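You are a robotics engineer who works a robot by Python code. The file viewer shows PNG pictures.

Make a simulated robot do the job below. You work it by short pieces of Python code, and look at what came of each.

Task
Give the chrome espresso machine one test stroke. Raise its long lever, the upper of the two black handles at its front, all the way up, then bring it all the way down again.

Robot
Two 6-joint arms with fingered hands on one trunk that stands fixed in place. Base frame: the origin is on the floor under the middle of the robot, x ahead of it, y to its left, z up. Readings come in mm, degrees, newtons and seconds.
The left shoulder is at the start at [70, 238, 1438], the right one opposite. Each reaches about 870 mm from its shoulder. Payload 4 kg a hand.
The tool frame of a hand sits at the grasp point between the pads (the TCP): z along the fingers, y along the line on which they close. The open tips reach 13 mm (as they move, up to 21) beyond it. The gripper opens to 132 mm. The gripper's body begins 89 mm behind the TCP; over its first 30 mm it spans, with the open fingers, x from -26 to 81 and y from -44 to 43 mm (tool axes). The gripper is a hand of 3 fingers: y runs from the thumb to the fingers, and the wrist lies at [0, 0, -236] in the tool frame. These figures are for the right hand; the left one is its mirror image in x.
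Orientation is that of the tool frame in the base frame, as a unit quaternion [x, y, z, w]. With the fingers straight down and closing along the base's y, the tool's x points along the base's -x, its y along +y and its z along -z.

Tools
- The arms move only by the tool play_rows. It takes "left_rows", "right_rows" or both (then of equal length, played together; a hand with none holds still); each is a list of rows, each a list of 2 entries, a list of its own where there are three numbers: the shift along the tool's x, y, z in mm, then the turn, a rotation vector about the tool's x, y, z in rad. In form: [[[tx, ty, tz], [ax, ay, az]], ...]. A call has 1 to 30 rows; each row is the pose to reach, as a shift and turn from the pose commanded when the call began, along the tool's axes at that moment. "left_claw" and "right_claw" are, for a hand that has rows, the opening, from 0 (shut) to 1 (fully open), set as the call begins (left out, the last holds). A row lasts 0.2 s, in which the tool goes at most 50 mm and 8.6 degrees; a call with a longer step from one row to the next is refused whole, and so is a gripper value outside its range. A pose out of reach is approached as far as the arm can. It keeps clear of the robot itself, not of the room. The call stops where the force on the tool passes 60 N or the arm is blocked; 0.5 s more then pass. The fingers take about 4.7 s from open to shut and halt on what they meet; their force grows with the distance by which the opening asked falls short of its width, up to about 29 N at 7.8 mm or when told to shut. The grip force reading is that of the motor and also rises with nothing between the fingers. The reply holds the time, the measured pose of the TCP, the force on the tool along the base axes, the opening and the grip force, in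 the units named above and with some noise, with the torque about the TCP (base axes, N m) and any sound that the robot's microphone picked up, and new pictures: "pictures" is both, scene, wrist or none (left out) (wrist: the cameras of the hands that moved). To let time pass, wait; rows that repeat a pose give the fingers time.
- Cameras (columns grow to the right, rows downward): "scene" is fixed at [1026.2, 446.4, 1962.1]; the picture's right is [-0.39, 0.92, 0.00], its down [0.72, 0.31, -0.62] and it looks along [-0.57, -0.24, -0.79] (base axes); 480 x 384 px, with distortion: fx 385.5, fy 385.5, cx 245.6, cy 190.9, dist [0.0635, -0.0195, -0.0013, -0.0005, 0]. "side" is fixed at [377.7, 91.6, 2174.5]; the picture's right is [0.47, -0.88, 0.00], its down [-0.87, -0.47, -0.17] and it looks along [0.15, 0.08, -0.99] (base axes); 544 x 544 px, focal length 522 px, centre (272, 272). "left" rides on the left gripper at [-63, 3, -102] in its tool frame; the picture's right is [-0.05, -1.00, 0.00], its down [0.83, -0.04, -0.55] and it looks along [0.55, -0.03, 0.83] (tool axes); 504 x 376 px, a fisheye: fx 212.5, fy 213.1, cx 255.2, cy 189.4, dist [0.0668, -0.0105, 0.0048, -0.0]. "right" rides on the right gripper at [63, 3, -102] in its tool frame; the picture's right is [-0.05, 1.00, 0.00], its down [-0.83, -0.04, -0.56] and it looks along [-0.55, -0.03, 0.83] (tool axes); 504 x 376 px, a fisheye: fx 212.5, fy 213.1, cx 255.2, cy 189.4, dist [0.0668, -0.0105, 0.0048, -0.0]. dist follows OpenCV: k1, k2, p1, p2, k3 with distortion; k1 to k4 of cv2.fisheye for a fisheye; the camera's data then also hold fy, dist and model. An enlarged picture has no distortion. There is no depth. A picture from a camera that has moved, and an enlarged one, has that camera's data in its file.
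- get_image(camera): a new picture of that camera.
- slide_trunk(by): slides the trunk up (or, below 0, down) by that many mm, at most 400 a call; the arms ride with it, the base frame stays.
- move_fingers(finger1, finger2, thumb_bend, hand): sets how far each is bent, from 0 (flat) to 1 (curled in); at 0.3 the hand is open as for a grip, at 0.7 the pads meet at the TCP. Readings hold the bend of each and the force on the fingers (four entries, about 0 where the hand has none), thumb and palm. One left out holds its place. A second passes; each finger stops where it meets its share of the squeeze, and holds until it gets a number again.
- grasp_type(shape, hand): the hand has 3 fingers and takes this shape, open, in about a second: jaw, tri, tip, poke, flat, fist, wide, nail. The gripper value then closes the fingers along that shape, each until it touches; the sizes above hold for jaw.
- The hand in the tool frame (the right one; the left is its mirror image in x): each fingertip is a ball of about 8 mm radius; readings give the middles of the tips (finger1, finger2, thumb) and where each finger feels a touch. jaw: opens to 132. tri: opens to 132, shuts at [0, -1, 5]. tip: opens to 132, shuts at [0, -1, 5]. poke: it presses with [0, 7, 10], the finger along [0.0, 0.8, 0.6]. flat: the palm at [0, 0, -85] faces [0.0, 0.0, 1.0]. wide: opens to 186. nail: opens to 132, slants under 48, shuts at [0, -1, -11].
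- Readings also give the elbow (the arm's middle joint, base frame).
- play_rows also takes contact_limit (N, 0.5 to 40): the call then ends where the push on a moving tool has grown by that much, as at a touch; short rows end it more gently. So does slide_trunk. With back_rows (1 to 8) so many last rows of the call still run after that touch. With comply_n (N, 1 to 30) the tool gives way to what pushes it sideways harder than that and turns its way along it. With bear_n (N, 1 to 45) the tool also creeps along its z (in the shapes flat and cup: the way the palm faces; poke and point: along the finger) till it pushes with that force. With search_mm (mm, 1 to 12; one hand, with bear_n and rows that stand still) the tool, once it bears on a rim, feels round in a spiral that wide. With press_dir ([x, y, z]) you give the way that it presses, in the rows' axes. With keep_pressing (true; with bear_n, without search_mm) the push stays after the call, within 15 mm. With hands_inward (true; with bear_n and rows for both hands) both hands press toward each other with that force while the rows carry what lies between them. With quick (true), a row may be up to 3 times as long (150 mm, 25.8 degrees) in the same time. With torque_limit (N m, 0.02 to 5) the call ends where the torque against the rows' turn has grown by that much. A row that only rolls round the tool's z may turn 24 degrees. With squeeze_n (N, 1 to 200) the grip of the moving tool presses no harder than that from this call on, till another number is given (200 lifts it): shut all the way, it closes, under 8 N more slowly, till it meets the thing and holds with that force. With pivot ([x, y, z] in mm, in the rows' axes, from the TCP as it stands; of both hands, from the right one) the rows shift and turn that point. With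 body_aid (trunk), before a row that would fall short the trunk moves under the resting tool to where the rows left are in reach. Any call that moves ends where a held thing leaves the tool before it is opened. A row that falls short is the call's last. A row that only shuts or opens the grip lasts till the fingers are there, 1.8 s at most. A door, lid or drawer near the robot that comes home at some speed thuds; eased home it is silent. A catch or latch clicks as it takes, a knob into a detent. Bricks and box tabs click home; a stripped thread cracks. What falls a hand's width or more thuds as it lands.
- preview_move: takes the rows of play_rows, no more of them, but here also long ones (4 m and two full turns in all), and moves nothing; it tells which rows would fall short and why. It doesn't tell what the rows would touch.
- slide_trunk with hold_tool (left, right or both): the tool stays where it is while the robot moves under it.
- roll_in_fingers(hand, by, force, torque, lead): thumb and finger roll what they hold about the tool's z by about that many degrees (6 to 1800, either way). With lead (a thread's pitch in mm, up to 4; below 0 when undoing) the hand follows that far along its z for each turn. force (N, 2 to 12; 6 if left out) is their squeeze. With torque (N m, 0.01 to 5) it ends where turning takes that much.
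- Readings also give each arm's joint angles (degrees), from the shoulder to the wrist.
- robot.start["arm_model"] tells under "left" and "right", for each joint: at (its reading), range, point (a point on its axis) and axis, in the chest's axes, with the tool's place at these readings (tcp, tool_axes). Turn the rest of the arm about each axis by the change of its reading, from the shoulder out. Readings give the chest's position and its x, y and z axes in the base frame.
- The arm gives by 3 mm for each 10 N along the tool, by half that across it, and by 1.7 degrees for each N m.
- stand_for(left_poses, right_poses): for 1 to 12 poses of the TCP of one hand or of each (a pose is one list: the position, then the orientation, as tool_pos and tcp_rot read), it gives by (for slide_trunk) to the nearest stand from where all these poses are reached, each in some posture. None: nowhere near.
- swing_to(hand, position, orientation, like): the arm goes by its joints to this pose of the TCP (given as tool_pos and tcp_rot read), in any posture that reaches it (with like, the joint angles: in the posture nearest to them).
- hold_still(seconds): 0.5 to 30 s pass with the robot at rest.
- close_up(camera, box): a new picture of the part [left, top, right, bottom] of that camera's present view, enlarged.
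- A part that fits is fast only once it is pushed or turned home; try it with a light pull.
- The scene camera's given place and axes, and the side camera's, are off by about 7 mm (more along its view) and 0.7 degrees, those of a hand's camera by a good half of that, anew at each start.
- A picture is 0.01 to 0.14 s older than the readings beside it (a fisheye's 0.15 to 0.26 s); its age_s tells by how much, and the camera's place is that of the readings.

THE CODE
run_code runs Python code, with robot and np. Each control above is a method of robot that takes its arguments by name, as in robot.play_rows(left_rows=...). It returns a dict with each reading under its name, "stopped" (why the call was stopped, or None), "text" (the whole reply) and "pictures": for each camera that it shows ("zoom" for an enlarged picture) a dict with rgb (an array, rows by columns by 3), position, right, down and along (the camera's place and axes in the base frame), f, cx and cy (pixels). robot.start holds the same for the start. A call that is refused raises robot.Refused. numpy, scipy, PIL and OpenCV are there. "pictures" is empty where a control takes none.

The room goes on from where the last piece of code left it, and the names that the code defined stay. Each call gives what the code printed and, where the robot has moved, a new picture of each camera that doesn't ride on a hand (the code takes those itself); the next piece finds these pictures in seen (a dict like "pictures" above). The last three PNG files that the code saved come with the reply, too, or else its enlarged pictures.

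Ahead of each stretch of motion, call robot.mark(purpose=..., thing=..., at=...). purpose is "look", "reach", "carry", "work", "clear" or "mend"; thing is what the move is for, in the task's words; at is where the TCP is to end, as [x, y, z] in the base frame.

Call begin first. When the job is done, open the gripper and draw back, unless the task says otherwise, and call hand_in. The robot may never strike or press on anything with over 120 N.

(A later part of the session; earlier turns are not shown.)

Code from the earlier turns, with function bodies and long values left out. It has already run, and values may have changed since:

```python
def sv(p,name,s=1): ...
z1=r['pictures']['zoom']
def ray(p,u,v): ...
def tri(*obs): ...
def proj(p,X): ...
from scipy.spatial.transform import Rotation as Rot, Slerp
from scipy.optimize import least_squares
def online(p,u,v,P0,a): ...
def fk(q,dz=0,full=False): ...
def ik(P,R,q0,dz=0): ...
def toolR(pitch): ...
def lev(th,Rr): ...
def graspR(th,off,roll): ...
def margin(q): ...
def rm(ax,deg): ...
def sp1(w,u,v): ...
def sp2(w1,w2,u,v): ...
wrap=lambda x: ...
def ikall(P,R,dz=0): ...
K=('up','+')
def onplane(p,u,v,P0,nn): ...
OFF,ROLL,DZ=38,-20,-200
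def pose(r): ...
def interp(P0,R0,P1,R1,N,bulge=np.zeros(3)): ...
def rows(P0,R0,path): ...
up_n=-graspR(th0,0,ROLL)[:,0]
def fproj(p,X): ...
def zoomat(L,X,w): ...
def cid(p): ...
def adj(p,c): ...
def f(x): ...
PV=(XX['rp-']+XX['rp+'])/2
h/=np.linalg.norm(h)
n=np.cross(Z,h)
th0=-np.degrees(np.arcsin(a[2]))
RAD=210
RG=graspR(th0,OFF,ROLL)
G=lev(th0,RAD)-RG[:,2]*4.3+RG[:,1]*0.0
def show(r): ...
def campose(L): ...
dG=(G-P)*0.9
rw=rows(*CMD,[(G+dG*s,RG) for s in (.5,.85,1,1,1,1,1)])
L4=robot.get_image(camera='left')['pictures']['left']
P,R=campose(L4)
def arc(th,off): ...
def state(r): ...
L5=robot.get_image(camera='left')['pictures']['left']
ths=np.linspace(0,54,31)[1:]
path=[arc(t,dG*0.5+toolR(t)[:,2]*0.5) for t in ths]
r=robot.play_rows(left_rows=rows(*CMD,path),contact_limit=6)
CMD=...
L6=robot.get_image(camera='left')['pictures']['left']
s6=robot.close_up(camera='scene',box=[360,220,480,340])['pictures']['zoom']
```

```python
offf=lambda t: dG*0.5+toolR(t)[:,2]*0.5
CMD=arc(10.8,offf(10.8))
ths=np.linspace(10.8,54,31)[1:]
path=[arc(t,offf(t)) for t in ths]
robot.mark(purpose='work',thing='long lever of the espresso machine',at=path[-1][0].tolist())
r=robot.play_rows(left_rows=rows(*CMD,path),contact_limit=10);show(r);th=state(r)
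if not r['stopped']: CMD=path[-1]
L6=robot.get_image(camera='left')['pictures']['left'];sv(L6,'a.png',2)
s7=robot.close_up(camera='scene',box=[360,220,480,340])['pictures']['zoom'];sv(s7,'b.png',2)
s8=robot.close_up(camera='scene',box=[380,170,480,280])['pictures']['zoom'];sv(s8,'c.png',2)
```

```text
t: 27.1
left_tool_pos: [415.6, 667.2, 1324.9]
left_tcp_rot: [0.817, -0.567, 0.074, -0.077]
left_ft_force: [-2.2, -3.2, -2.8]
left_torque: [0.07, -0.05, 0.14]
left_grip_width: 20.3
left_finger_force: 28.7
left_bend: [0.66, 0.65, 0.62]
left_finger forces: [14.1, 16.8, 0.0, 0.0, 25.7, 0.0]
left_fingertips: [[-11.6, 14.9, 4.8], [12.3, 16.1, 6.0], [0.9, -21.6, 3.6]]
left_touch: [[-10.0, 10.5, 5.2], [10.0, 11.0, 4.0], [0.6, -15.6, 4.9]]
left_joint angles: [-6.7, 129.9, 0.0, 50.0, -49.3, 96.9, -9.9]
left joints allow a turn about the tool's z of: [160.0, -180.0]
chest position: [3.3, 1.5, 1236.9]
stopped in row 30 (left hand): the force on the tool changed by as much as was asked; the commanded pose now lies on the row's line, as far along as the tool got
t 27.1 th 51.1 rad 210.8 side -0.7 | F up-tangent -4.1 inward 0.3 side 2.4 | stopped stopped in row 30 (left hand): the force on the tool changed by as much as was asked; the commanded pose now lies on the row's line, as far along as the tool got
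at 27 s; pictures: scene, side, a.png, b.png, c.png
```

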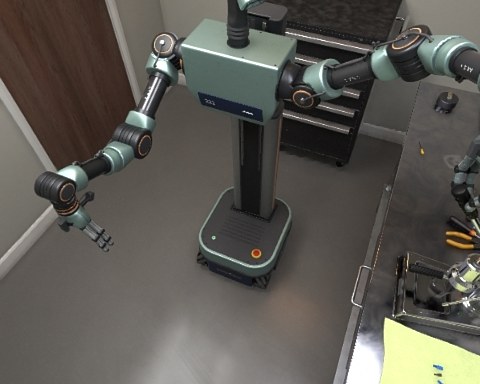

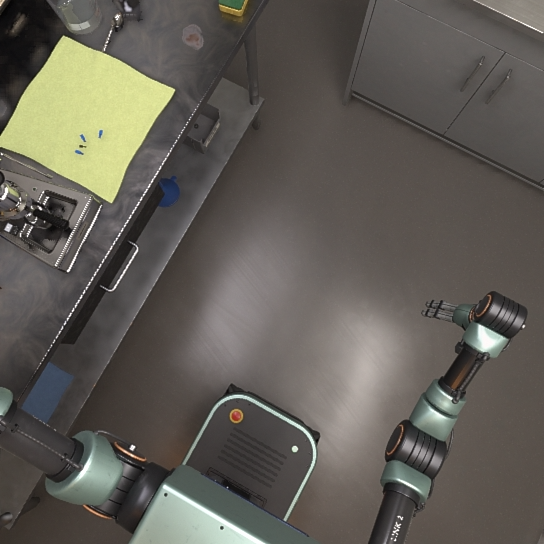

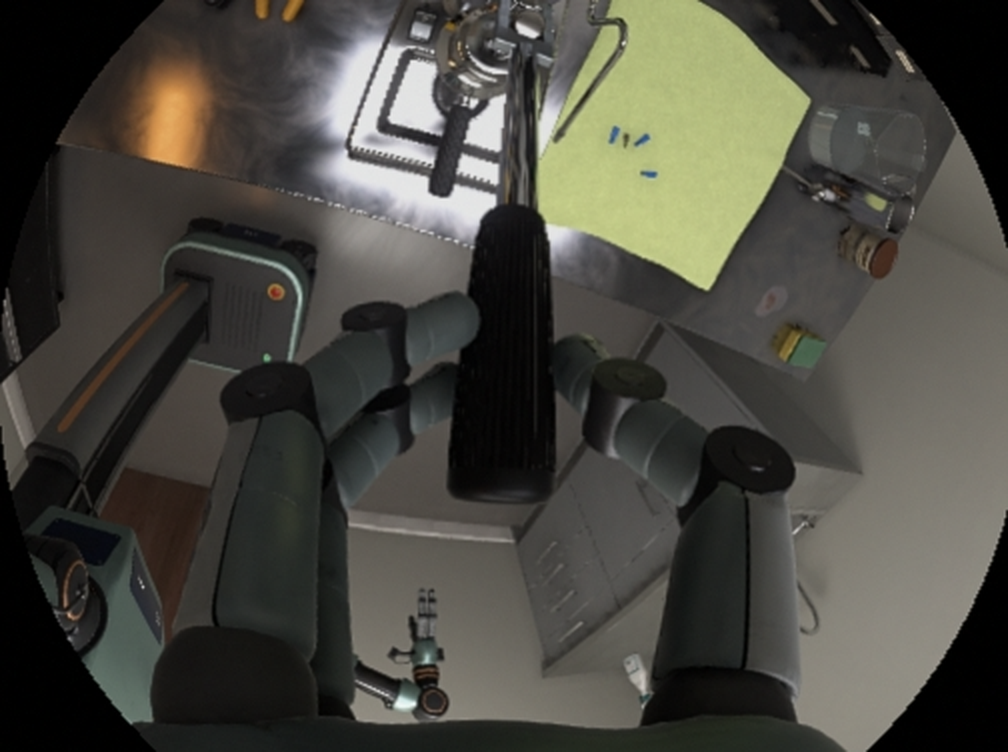

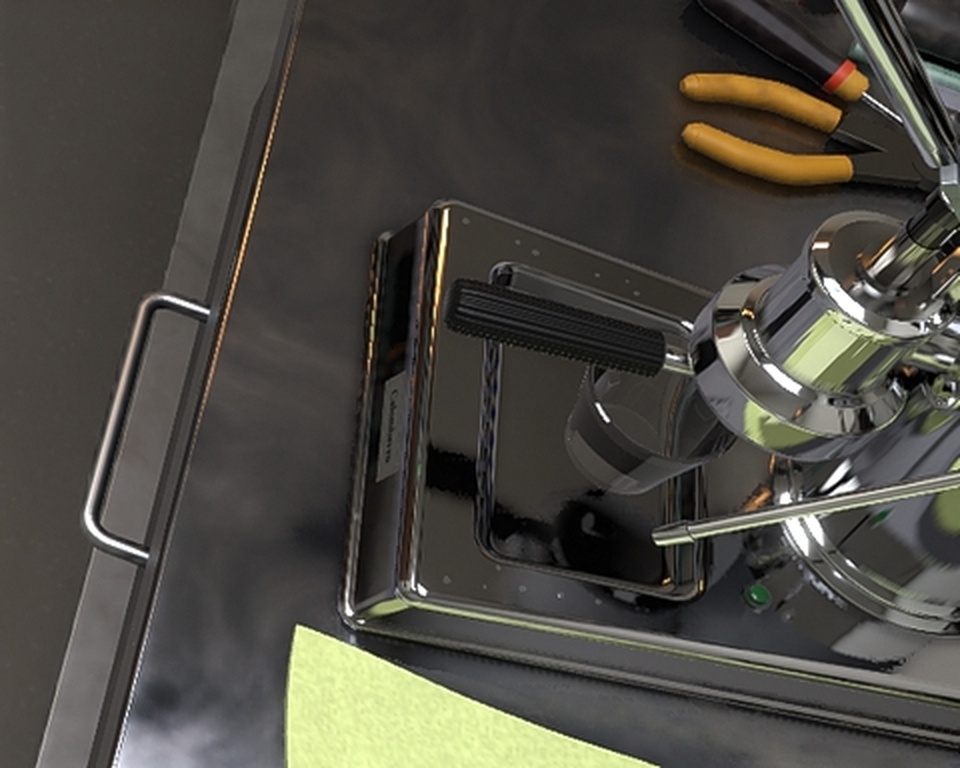

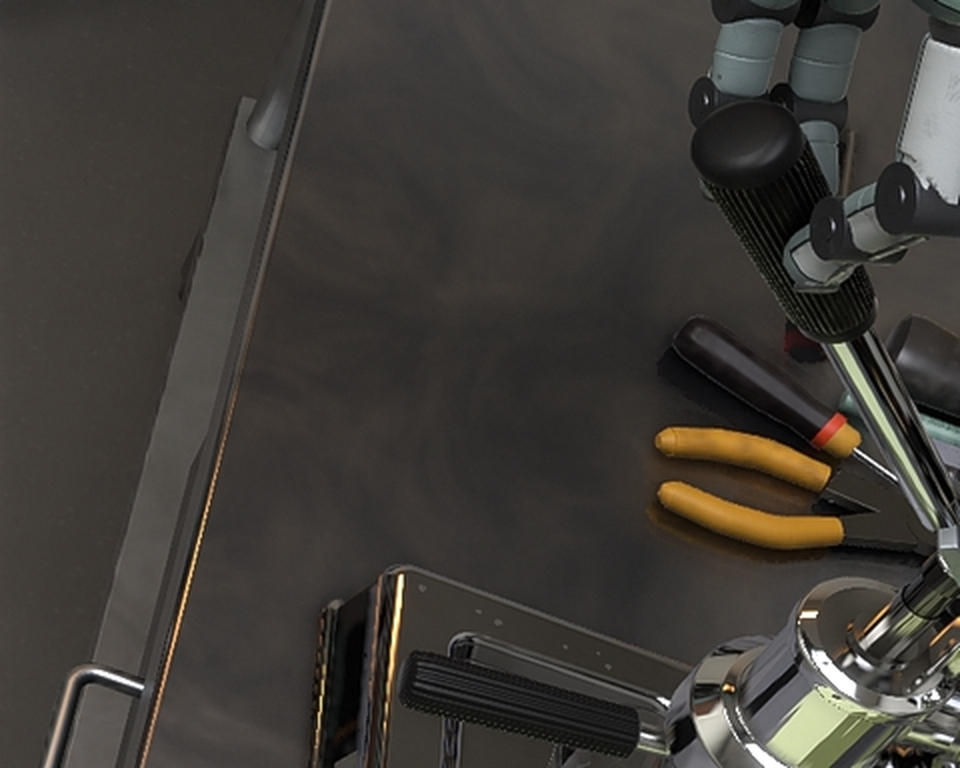

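```python
def thR(R):
    return float(least_squares(lambda t:Rot.from_matrix(graspR(t[0],OFF,ROLL).T@R).as_rotvec(),[20.]).x[0])
P,R=pose(r);print('orientation angle',thR(R))
tc=51.3
CMD=arc(tc,offf(tc))
path=[arc(t,offf(t)) for t in (tc+.3,tc+.6,tc+.8,tc+.8,tc+.8)]
robot.mark(purpose='work',thing='long lever of the espresso machine',at=path[-1][0].tolist())
r=robot.play_rows(left_rows=rows(*CMD,path));show(r);th=state(r);CMD=path[-1];print(thR(pose(r)[1]))
s9=robot.close_up(camera='scene',box=[380,170,480,280])['pictures']['zoom'];sv(s9,'c.png',2)
import cv2
def shift(p,q,box):
    g=lambda z:cv2.resize(cv2.cvtColor(z['rgb'].astype('uint8'),cv2.COLOR_RGB2GRAY),None,fx=4,fy=4,interpolation=cv2.INTER_CUBIC)
    x0,y0,x1,y1_=[2*b for b in box];m=40
    A=g(p)[y0:y1_,x0:x1];B=g(q)[y0-m:y1_+m,x0-m:x1+m]
    _,v,_,l=cv2.minMaxLoc(cv2.matchTemplate(B,A,cv2.TM_CCOEFF_NORMED));return (l[0]-m)/2,(l[1]-m)/2,round(v,2)
print('handle end',shift(s8,s9,(690,130,770,230)),'base',shift(s8,s9,(320,560,560,720)))
print('px per deg',(proj(s9,lev(52,249))-proj(s9,lev(51,249)))*2)
```

```text
orientation angle 52.25285347449165
t: 28.2
left_tool_pos: [415.5, 667.5, 1325.0]
left_tcp_rot: [0.817, -0.568, 0.079, -0.069]
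left_ft_force: [-0.7, -6.9, -4.7]
left_mean force: [-1.04, -5.89, -4.59]
left_torque: [0.1, -0.07, 0.16]
left_grip_width: 20.3
left_finger_force: 29.2
left_bend: [0.66, 0.65, 0.62]
left_finger forces: [13.5, 18.0, 0.1, 0.0, 25.0, 0.0]
left_fingertips: [[-11.6, 14.9, 4.8], [12.3, 16.1, 6.0], [0.5, -19.8, 3.8]]
left_touch: [[-10.3, 10.1, 5.8], [9.5, 12.3, 4.1], [1.3, -15.0, 5.3]]
left_joint angles: [-7.8, 129.9, 0.0, 48.1, -47.9, 97.8, -11.0]
left joints allow a turn about the tool's z of: [160.0, -180.0]
chest position: [3.8, 0.1, 1238.5]
t 28.2 th 51.1 rad 210.8 side -0.6 | F up-tangent -8.3 inward -0.6 side 1.2 | stopped None
53.309179803833885
handle end (0.0, 0.0, 0.99) base (0.0, 0.0, 1.0)
px per deg [16.6 -2.9]
at 28 s; pictures: scene, side, c.png
```

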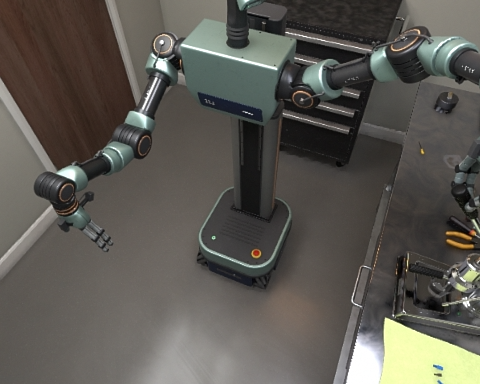

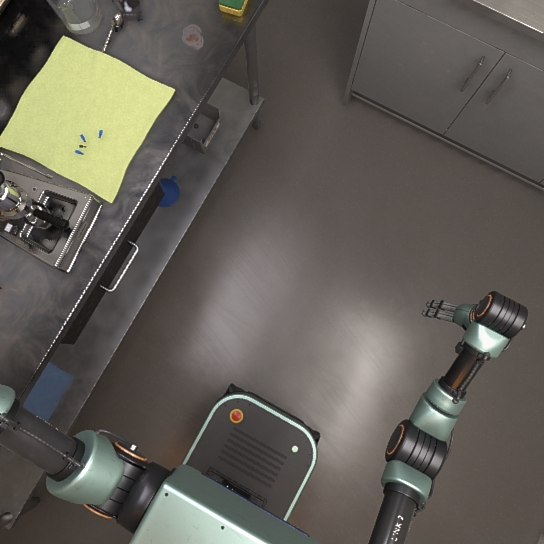

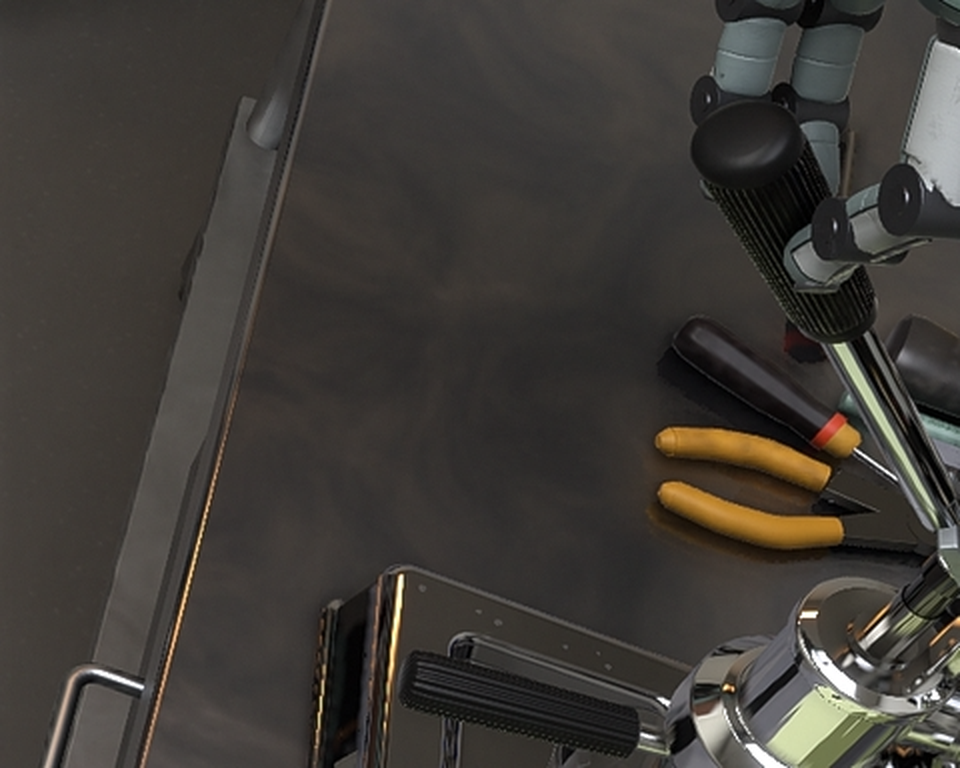

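```python
tc=53.36
CMD=arc(tc,offf(tc))
path=[arc(t,offf(t)) for t in (tc+.5,tc+1.,tc+1.3,tc+1.3,tc+1.3)]
robot.mark(purpose='work',thing='long lever of the espresso machine',at=path[-1][0].tolist())
r=robot.play_rows(left_rows=rows(*CMD,path));show(r);th=state(r);CMD=path[-1];print(thR(pose(r)[1]))
s10=robot.close_up(camera='scene',box=[380,170,480,280])['pictures']['zoom'];sv(s10,'c.png',2)
print('handle end',shift(s8,s10,(690,130,770,230)),'base',shift(s8,s10,(320,560,560,720)))
L7=robot.get_image(camera='left')['pictures']['left'];sv(L7,'a.png',2)
```

```text
t: 29.5
left_tool_pos: [414.8, 669.3, 1324.0]
left_tcp_rot: [0.818, -0.565, 0.087, -0.061]
left_ft_force: [-3.5, -12.5, -10.1]
left_mean force: [-2.54, -12.09, -10.85]
left_torque: [0.08, -0.06, 0.17]
left_grip_width: 19.7
left_finger_force: 29.2
left_bend: [0.66, 0.64, 0.63]
left_finger forces: [13.8, 20.4, 0.0, 0.1, 19.9, 0.0]
left_fingertips: [[-11.6, 14.9, 4.8], [12.3, 16.1, 6.0], [0.5, -19.8, 3.8]]
left_touch: [[-9.9, 11.3, 5.5], [9.2, 12.0, 3.7], [2.1, -14.7, 5.5]]
left_joint angles: [-9.7, 130.1, 0.0, 45.2, -46.0, 98.8, -12.4]
left joints allow a turn about the tool's z of: [150.0, -180.0]
chest position: [2.8, -1.2, 1237.9]
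t 29.5 th 51.3 rad 208.9 side -0.1 | F up-tangent -15.8 inward 0.3 side 4.5 | stopped None
54.628717650917146
handle end (2.5, 0.0, 0.96) base (0.5, 0.0, 0.98)
at 30 s; pictures: scene, side, c.png, a.png
```

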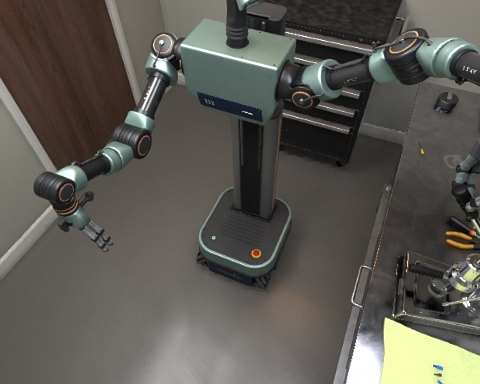

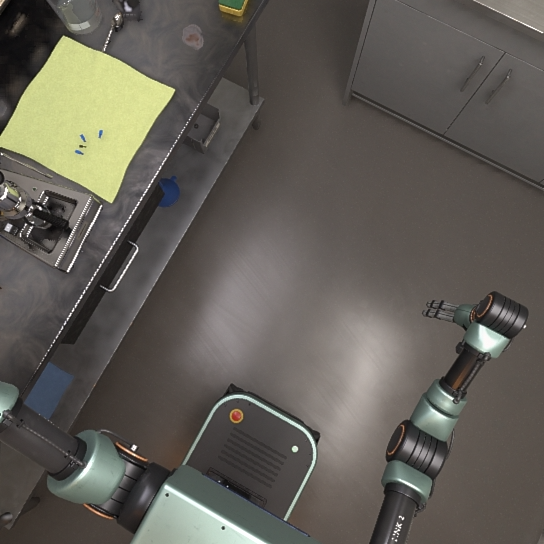

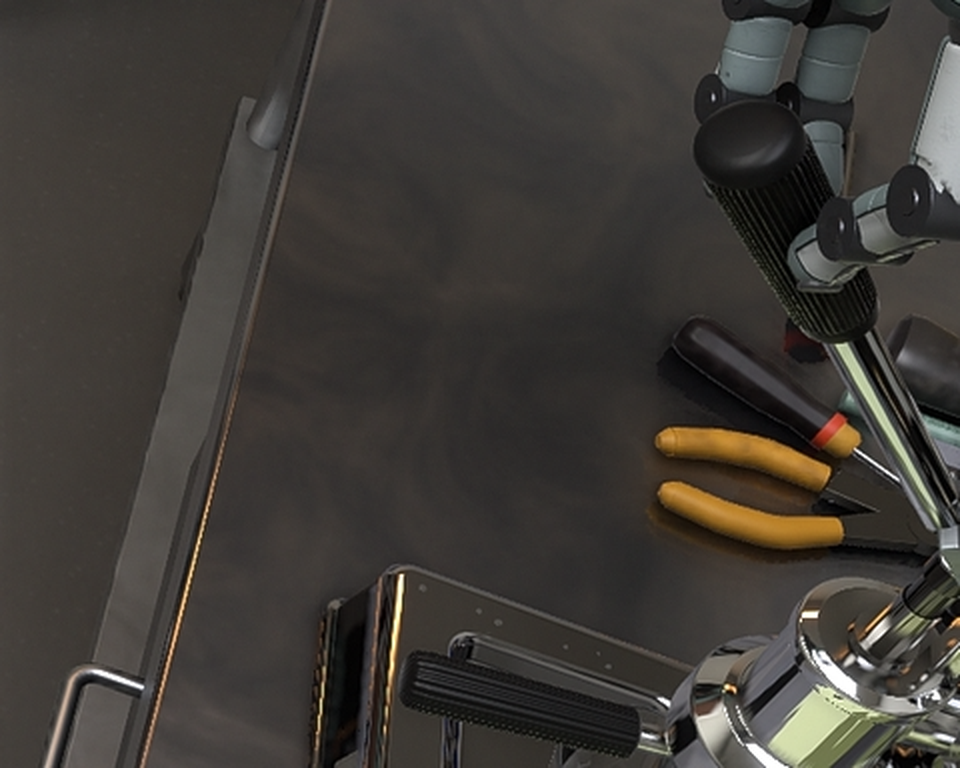

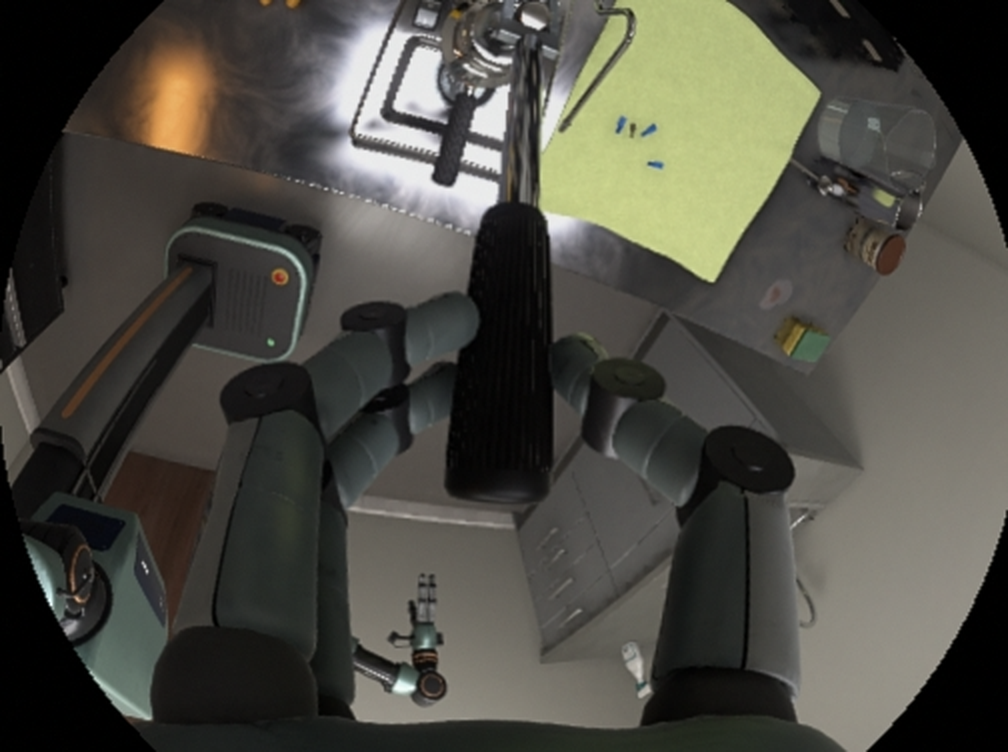

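```python
tc=54.66
ths=np.linspace(tc,-28.3,31)[1:]
path=[arc(t,offf(t)) for t in ths]
robot.mark(purpose='work',thing='long lever of the espresso machine',at=path[-1][0].tolist())
r=robot.play_rows(left_rows=rows(*CMD,path),contact_limit=37);show(r);th=state(r);print(thR(pose(r)[1]))
if not r['stopped']: CMD=path[-1]
L8=robot.get_image(camera='left')['pictures']['left'];sv(L8,'a.png',2)
s11=robot.close_up(camera='scene',box=[360,220,480,340])['pictures']['zoom'];sv(s11,'b.png',2)
print('base',shift(z1,s11,(340,520,700,660)),'lever',shift(z1,s11,(470,190,620,260)),'px/deg',(proj(s11,lev(th0+1,160))-proj(s11,lev(th0,160)))*2)
```

```text
t: 42.9
left_tool_pos: [418.9, 609.7, 1060.1]
left_tcp_rot: [0.575, -0.479, -0.35, -0.563]
left_ft_force: [-2.4, 8.3, 17.9]
left_torque: [0.11, -0.21, -0.04]
left_grip_width: 20.8
left_finger_force: 29.1
left_bend: [0.67, 0.66, 0.62]
left_finger forces: [13.3, 12.9, 0.0, 0.0, 29.3, 0.0]
left_fingertips: [[-11.4, 14.0, 4.8], [11.9, 15.2, 5.6], [0.4, -21.2, 4.4]]
left_touch: [[-9.5, 9.3, 6.3], [10.0, 9.6, 3.3], [0.9, -17.8, 4.3]]
left_joint angles: [-48.4, 134.4, 0.0, 118.9, -136.9, 100.9, 85.9]
left joints allow a turn about the tool's z of: [250.0, -80.0]
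chest position: [1.7, 0.7, 1237.7]
t 42.9 th -27.6 rad 209.8 side 0.6 | F up-tangent 12.0 inward 15.8 side 1.7 | stopped None
-29.018407178973547
base (0.0, 0.0, 0.96) lever (-0.5, 0.0, 0.99) px/deg [-1.1 -4. ]
at 43 s; pictures: scene, side, a.png, b.png
```

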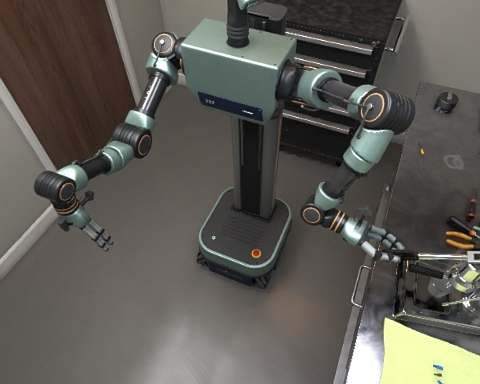

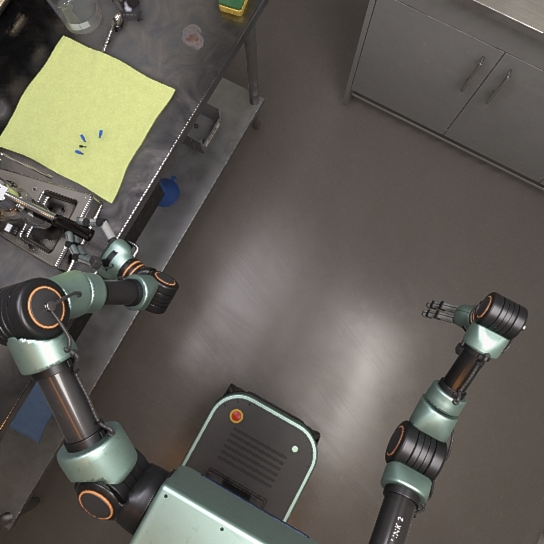

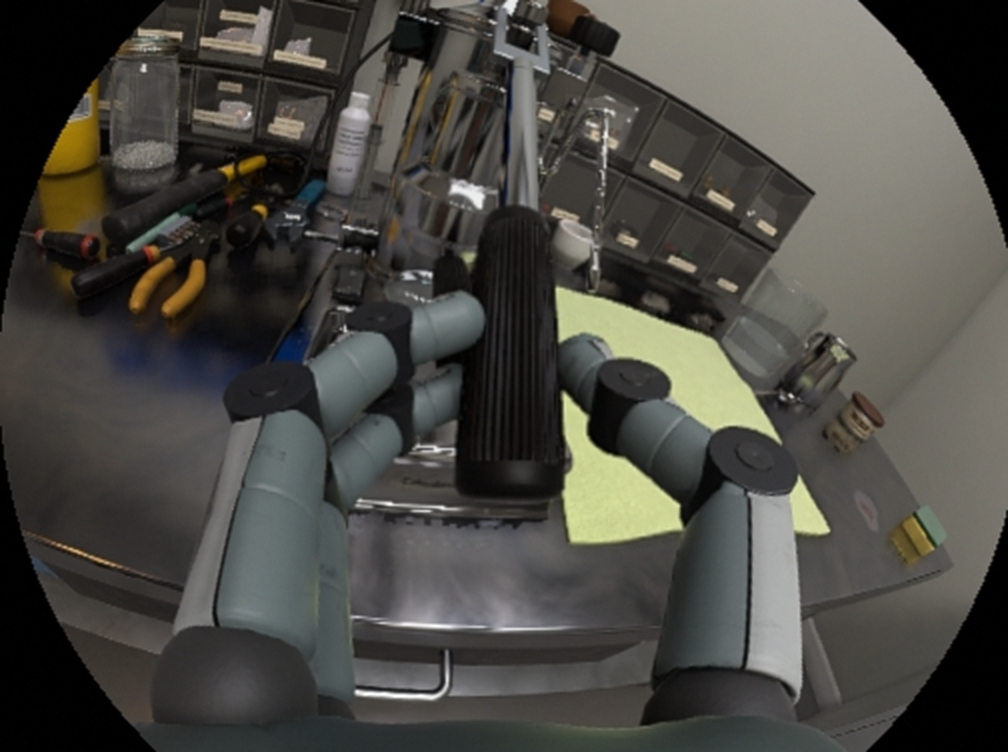

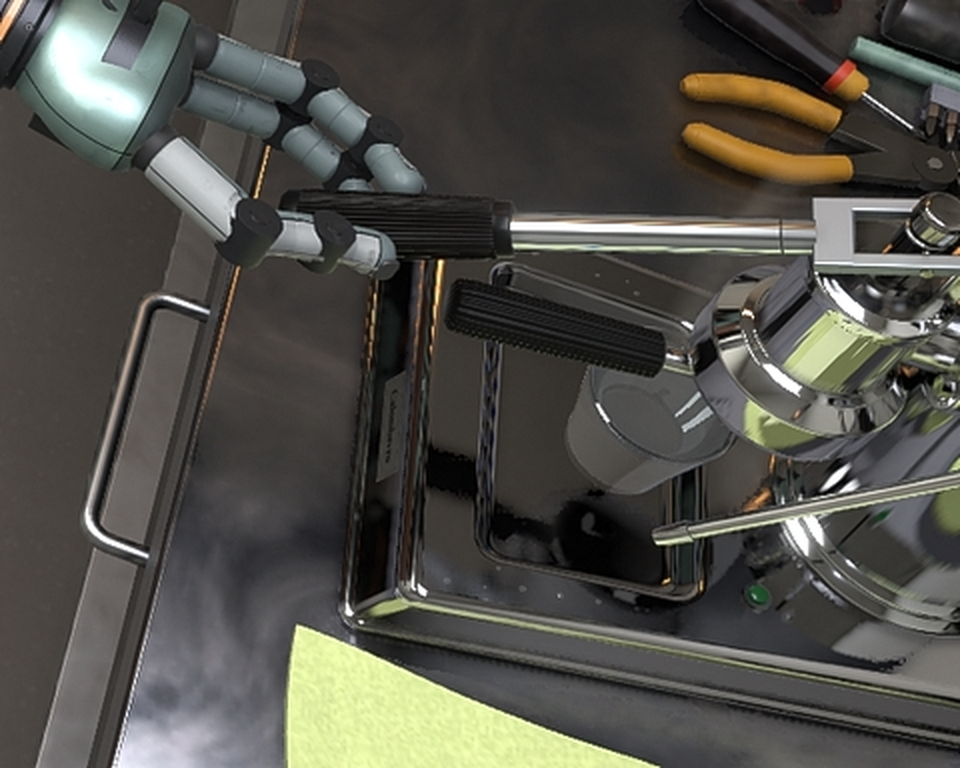

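```python
Pm,Rm=pose(r)
Pc,Rc=CMD
Prel=Pc+np.array([-0.4,1.2,3.0])
END=G+60*(up_n-toolR(th0)[:,0])+np.array([8,0,5]); REND=graspR(th0+12,OFF,-12)
print(END,ikall(END,REND,DZ).get(K))
path=[(Pc+(Prel-Pc)*s,Rc) for s in (.7,1,1,1)]+interp(Prel,Rc,END,REND,16)
rw=rows(Pc,Rc,path)
pv=robot.preview_move(left_rows=rw)['text'];print(pv)
if 'every row' in pv:
    robot.mark(purpose='clear',thing='long lever of the espresso machine',at=END.tolist())
    r=robot.play_rows(left_rows=rw,left_claw=1.0);show(r);CMD=path[-1]
    L9=robot.get_image(camera='left')['pictures']['left'];sv(L9,'a.png',2)
    s12=robot.close_up(camera='scene',box=[360,220,480,340])['pictures']['zoom'];sv(s12,'b.png',2)
    print('base',shift(z1,s12,(340,520,700,660)),'lever',shift(z1,s12,(270,180,620,262)))
```

```text
[ 411.4  555.  1169.6] [ -19.2  142.1    0.   125.8 -110.5   92.2   63.1]
every row is in reach
left fingertips at the last pose, as now bent (base frame): [[395.0, 559.0, 1172.0], [398.0, 550.0, 1150.0], [432.0, 554.0, 1169.0]]
t: 47.5
left_tool_pos: [410.1, 549.3, 1166.0]
left_tcp_rot: [0.629, -0.538, -0.338, -0.449]
left_ft_force: [-0.1, -0.3, -0.3]
left_torque: [-0.03, 0.0, 0.01]
left_grip_width: 130.5
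left_finger_force: 0.0
left_bend: [0.3, 0.3, 0.31]
left_finger forces: [0.0, 0.0, 0.1, 0.0, 0.0, 0.1]
left_fingertips: [[-11.5, 74.3, 4.8], [12.7, 74.7, 5.6], [-0.1, -75.2, 3.2]]
left_joint angles: [-19.5, 143.8, 0.0, 127.2, -109.5, 91.7, 65.1]
left joints allow a turn about the tool's z of: [230.0, -100.0]
chest position: [4.1, 1.1, 1237.9]
base (0.0, 0.0, 0.98) lever (-0.5, 0.0, 0.98)
at 48 s; pictures: scene, side, a.png, b.png
```

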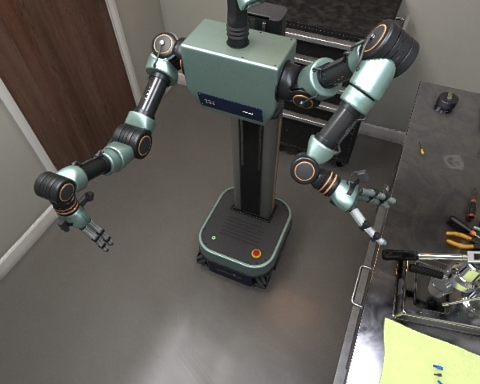

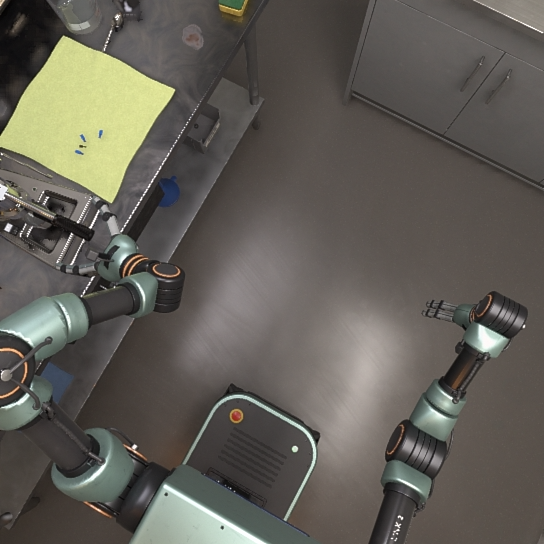

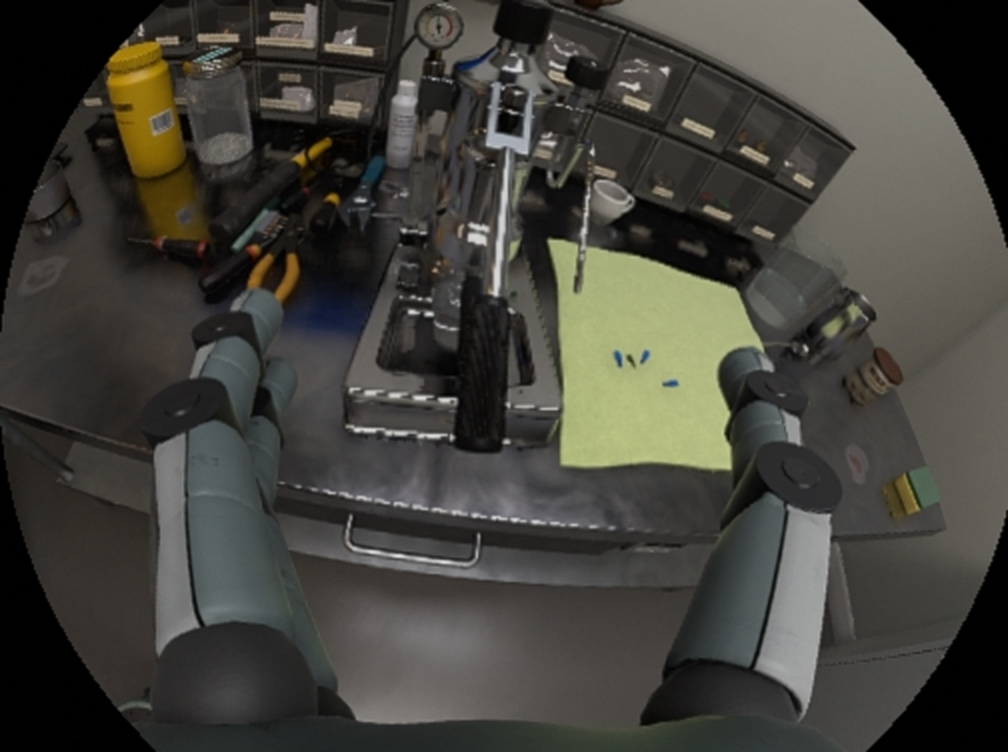

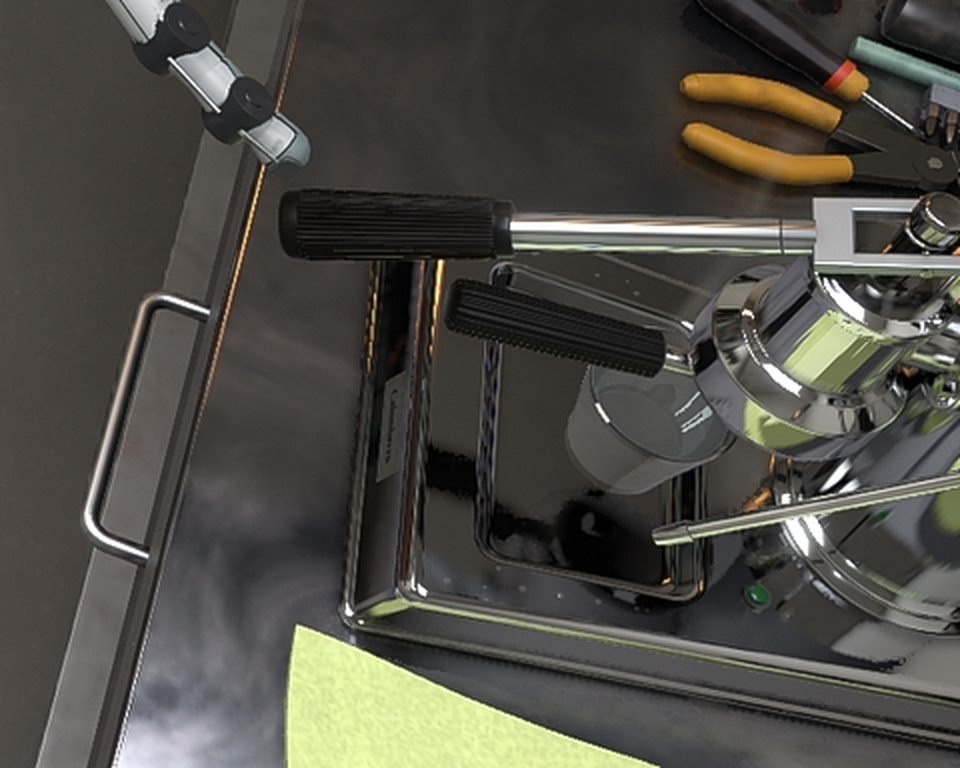

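Request:
hand_in()

```text
Handed in.
```

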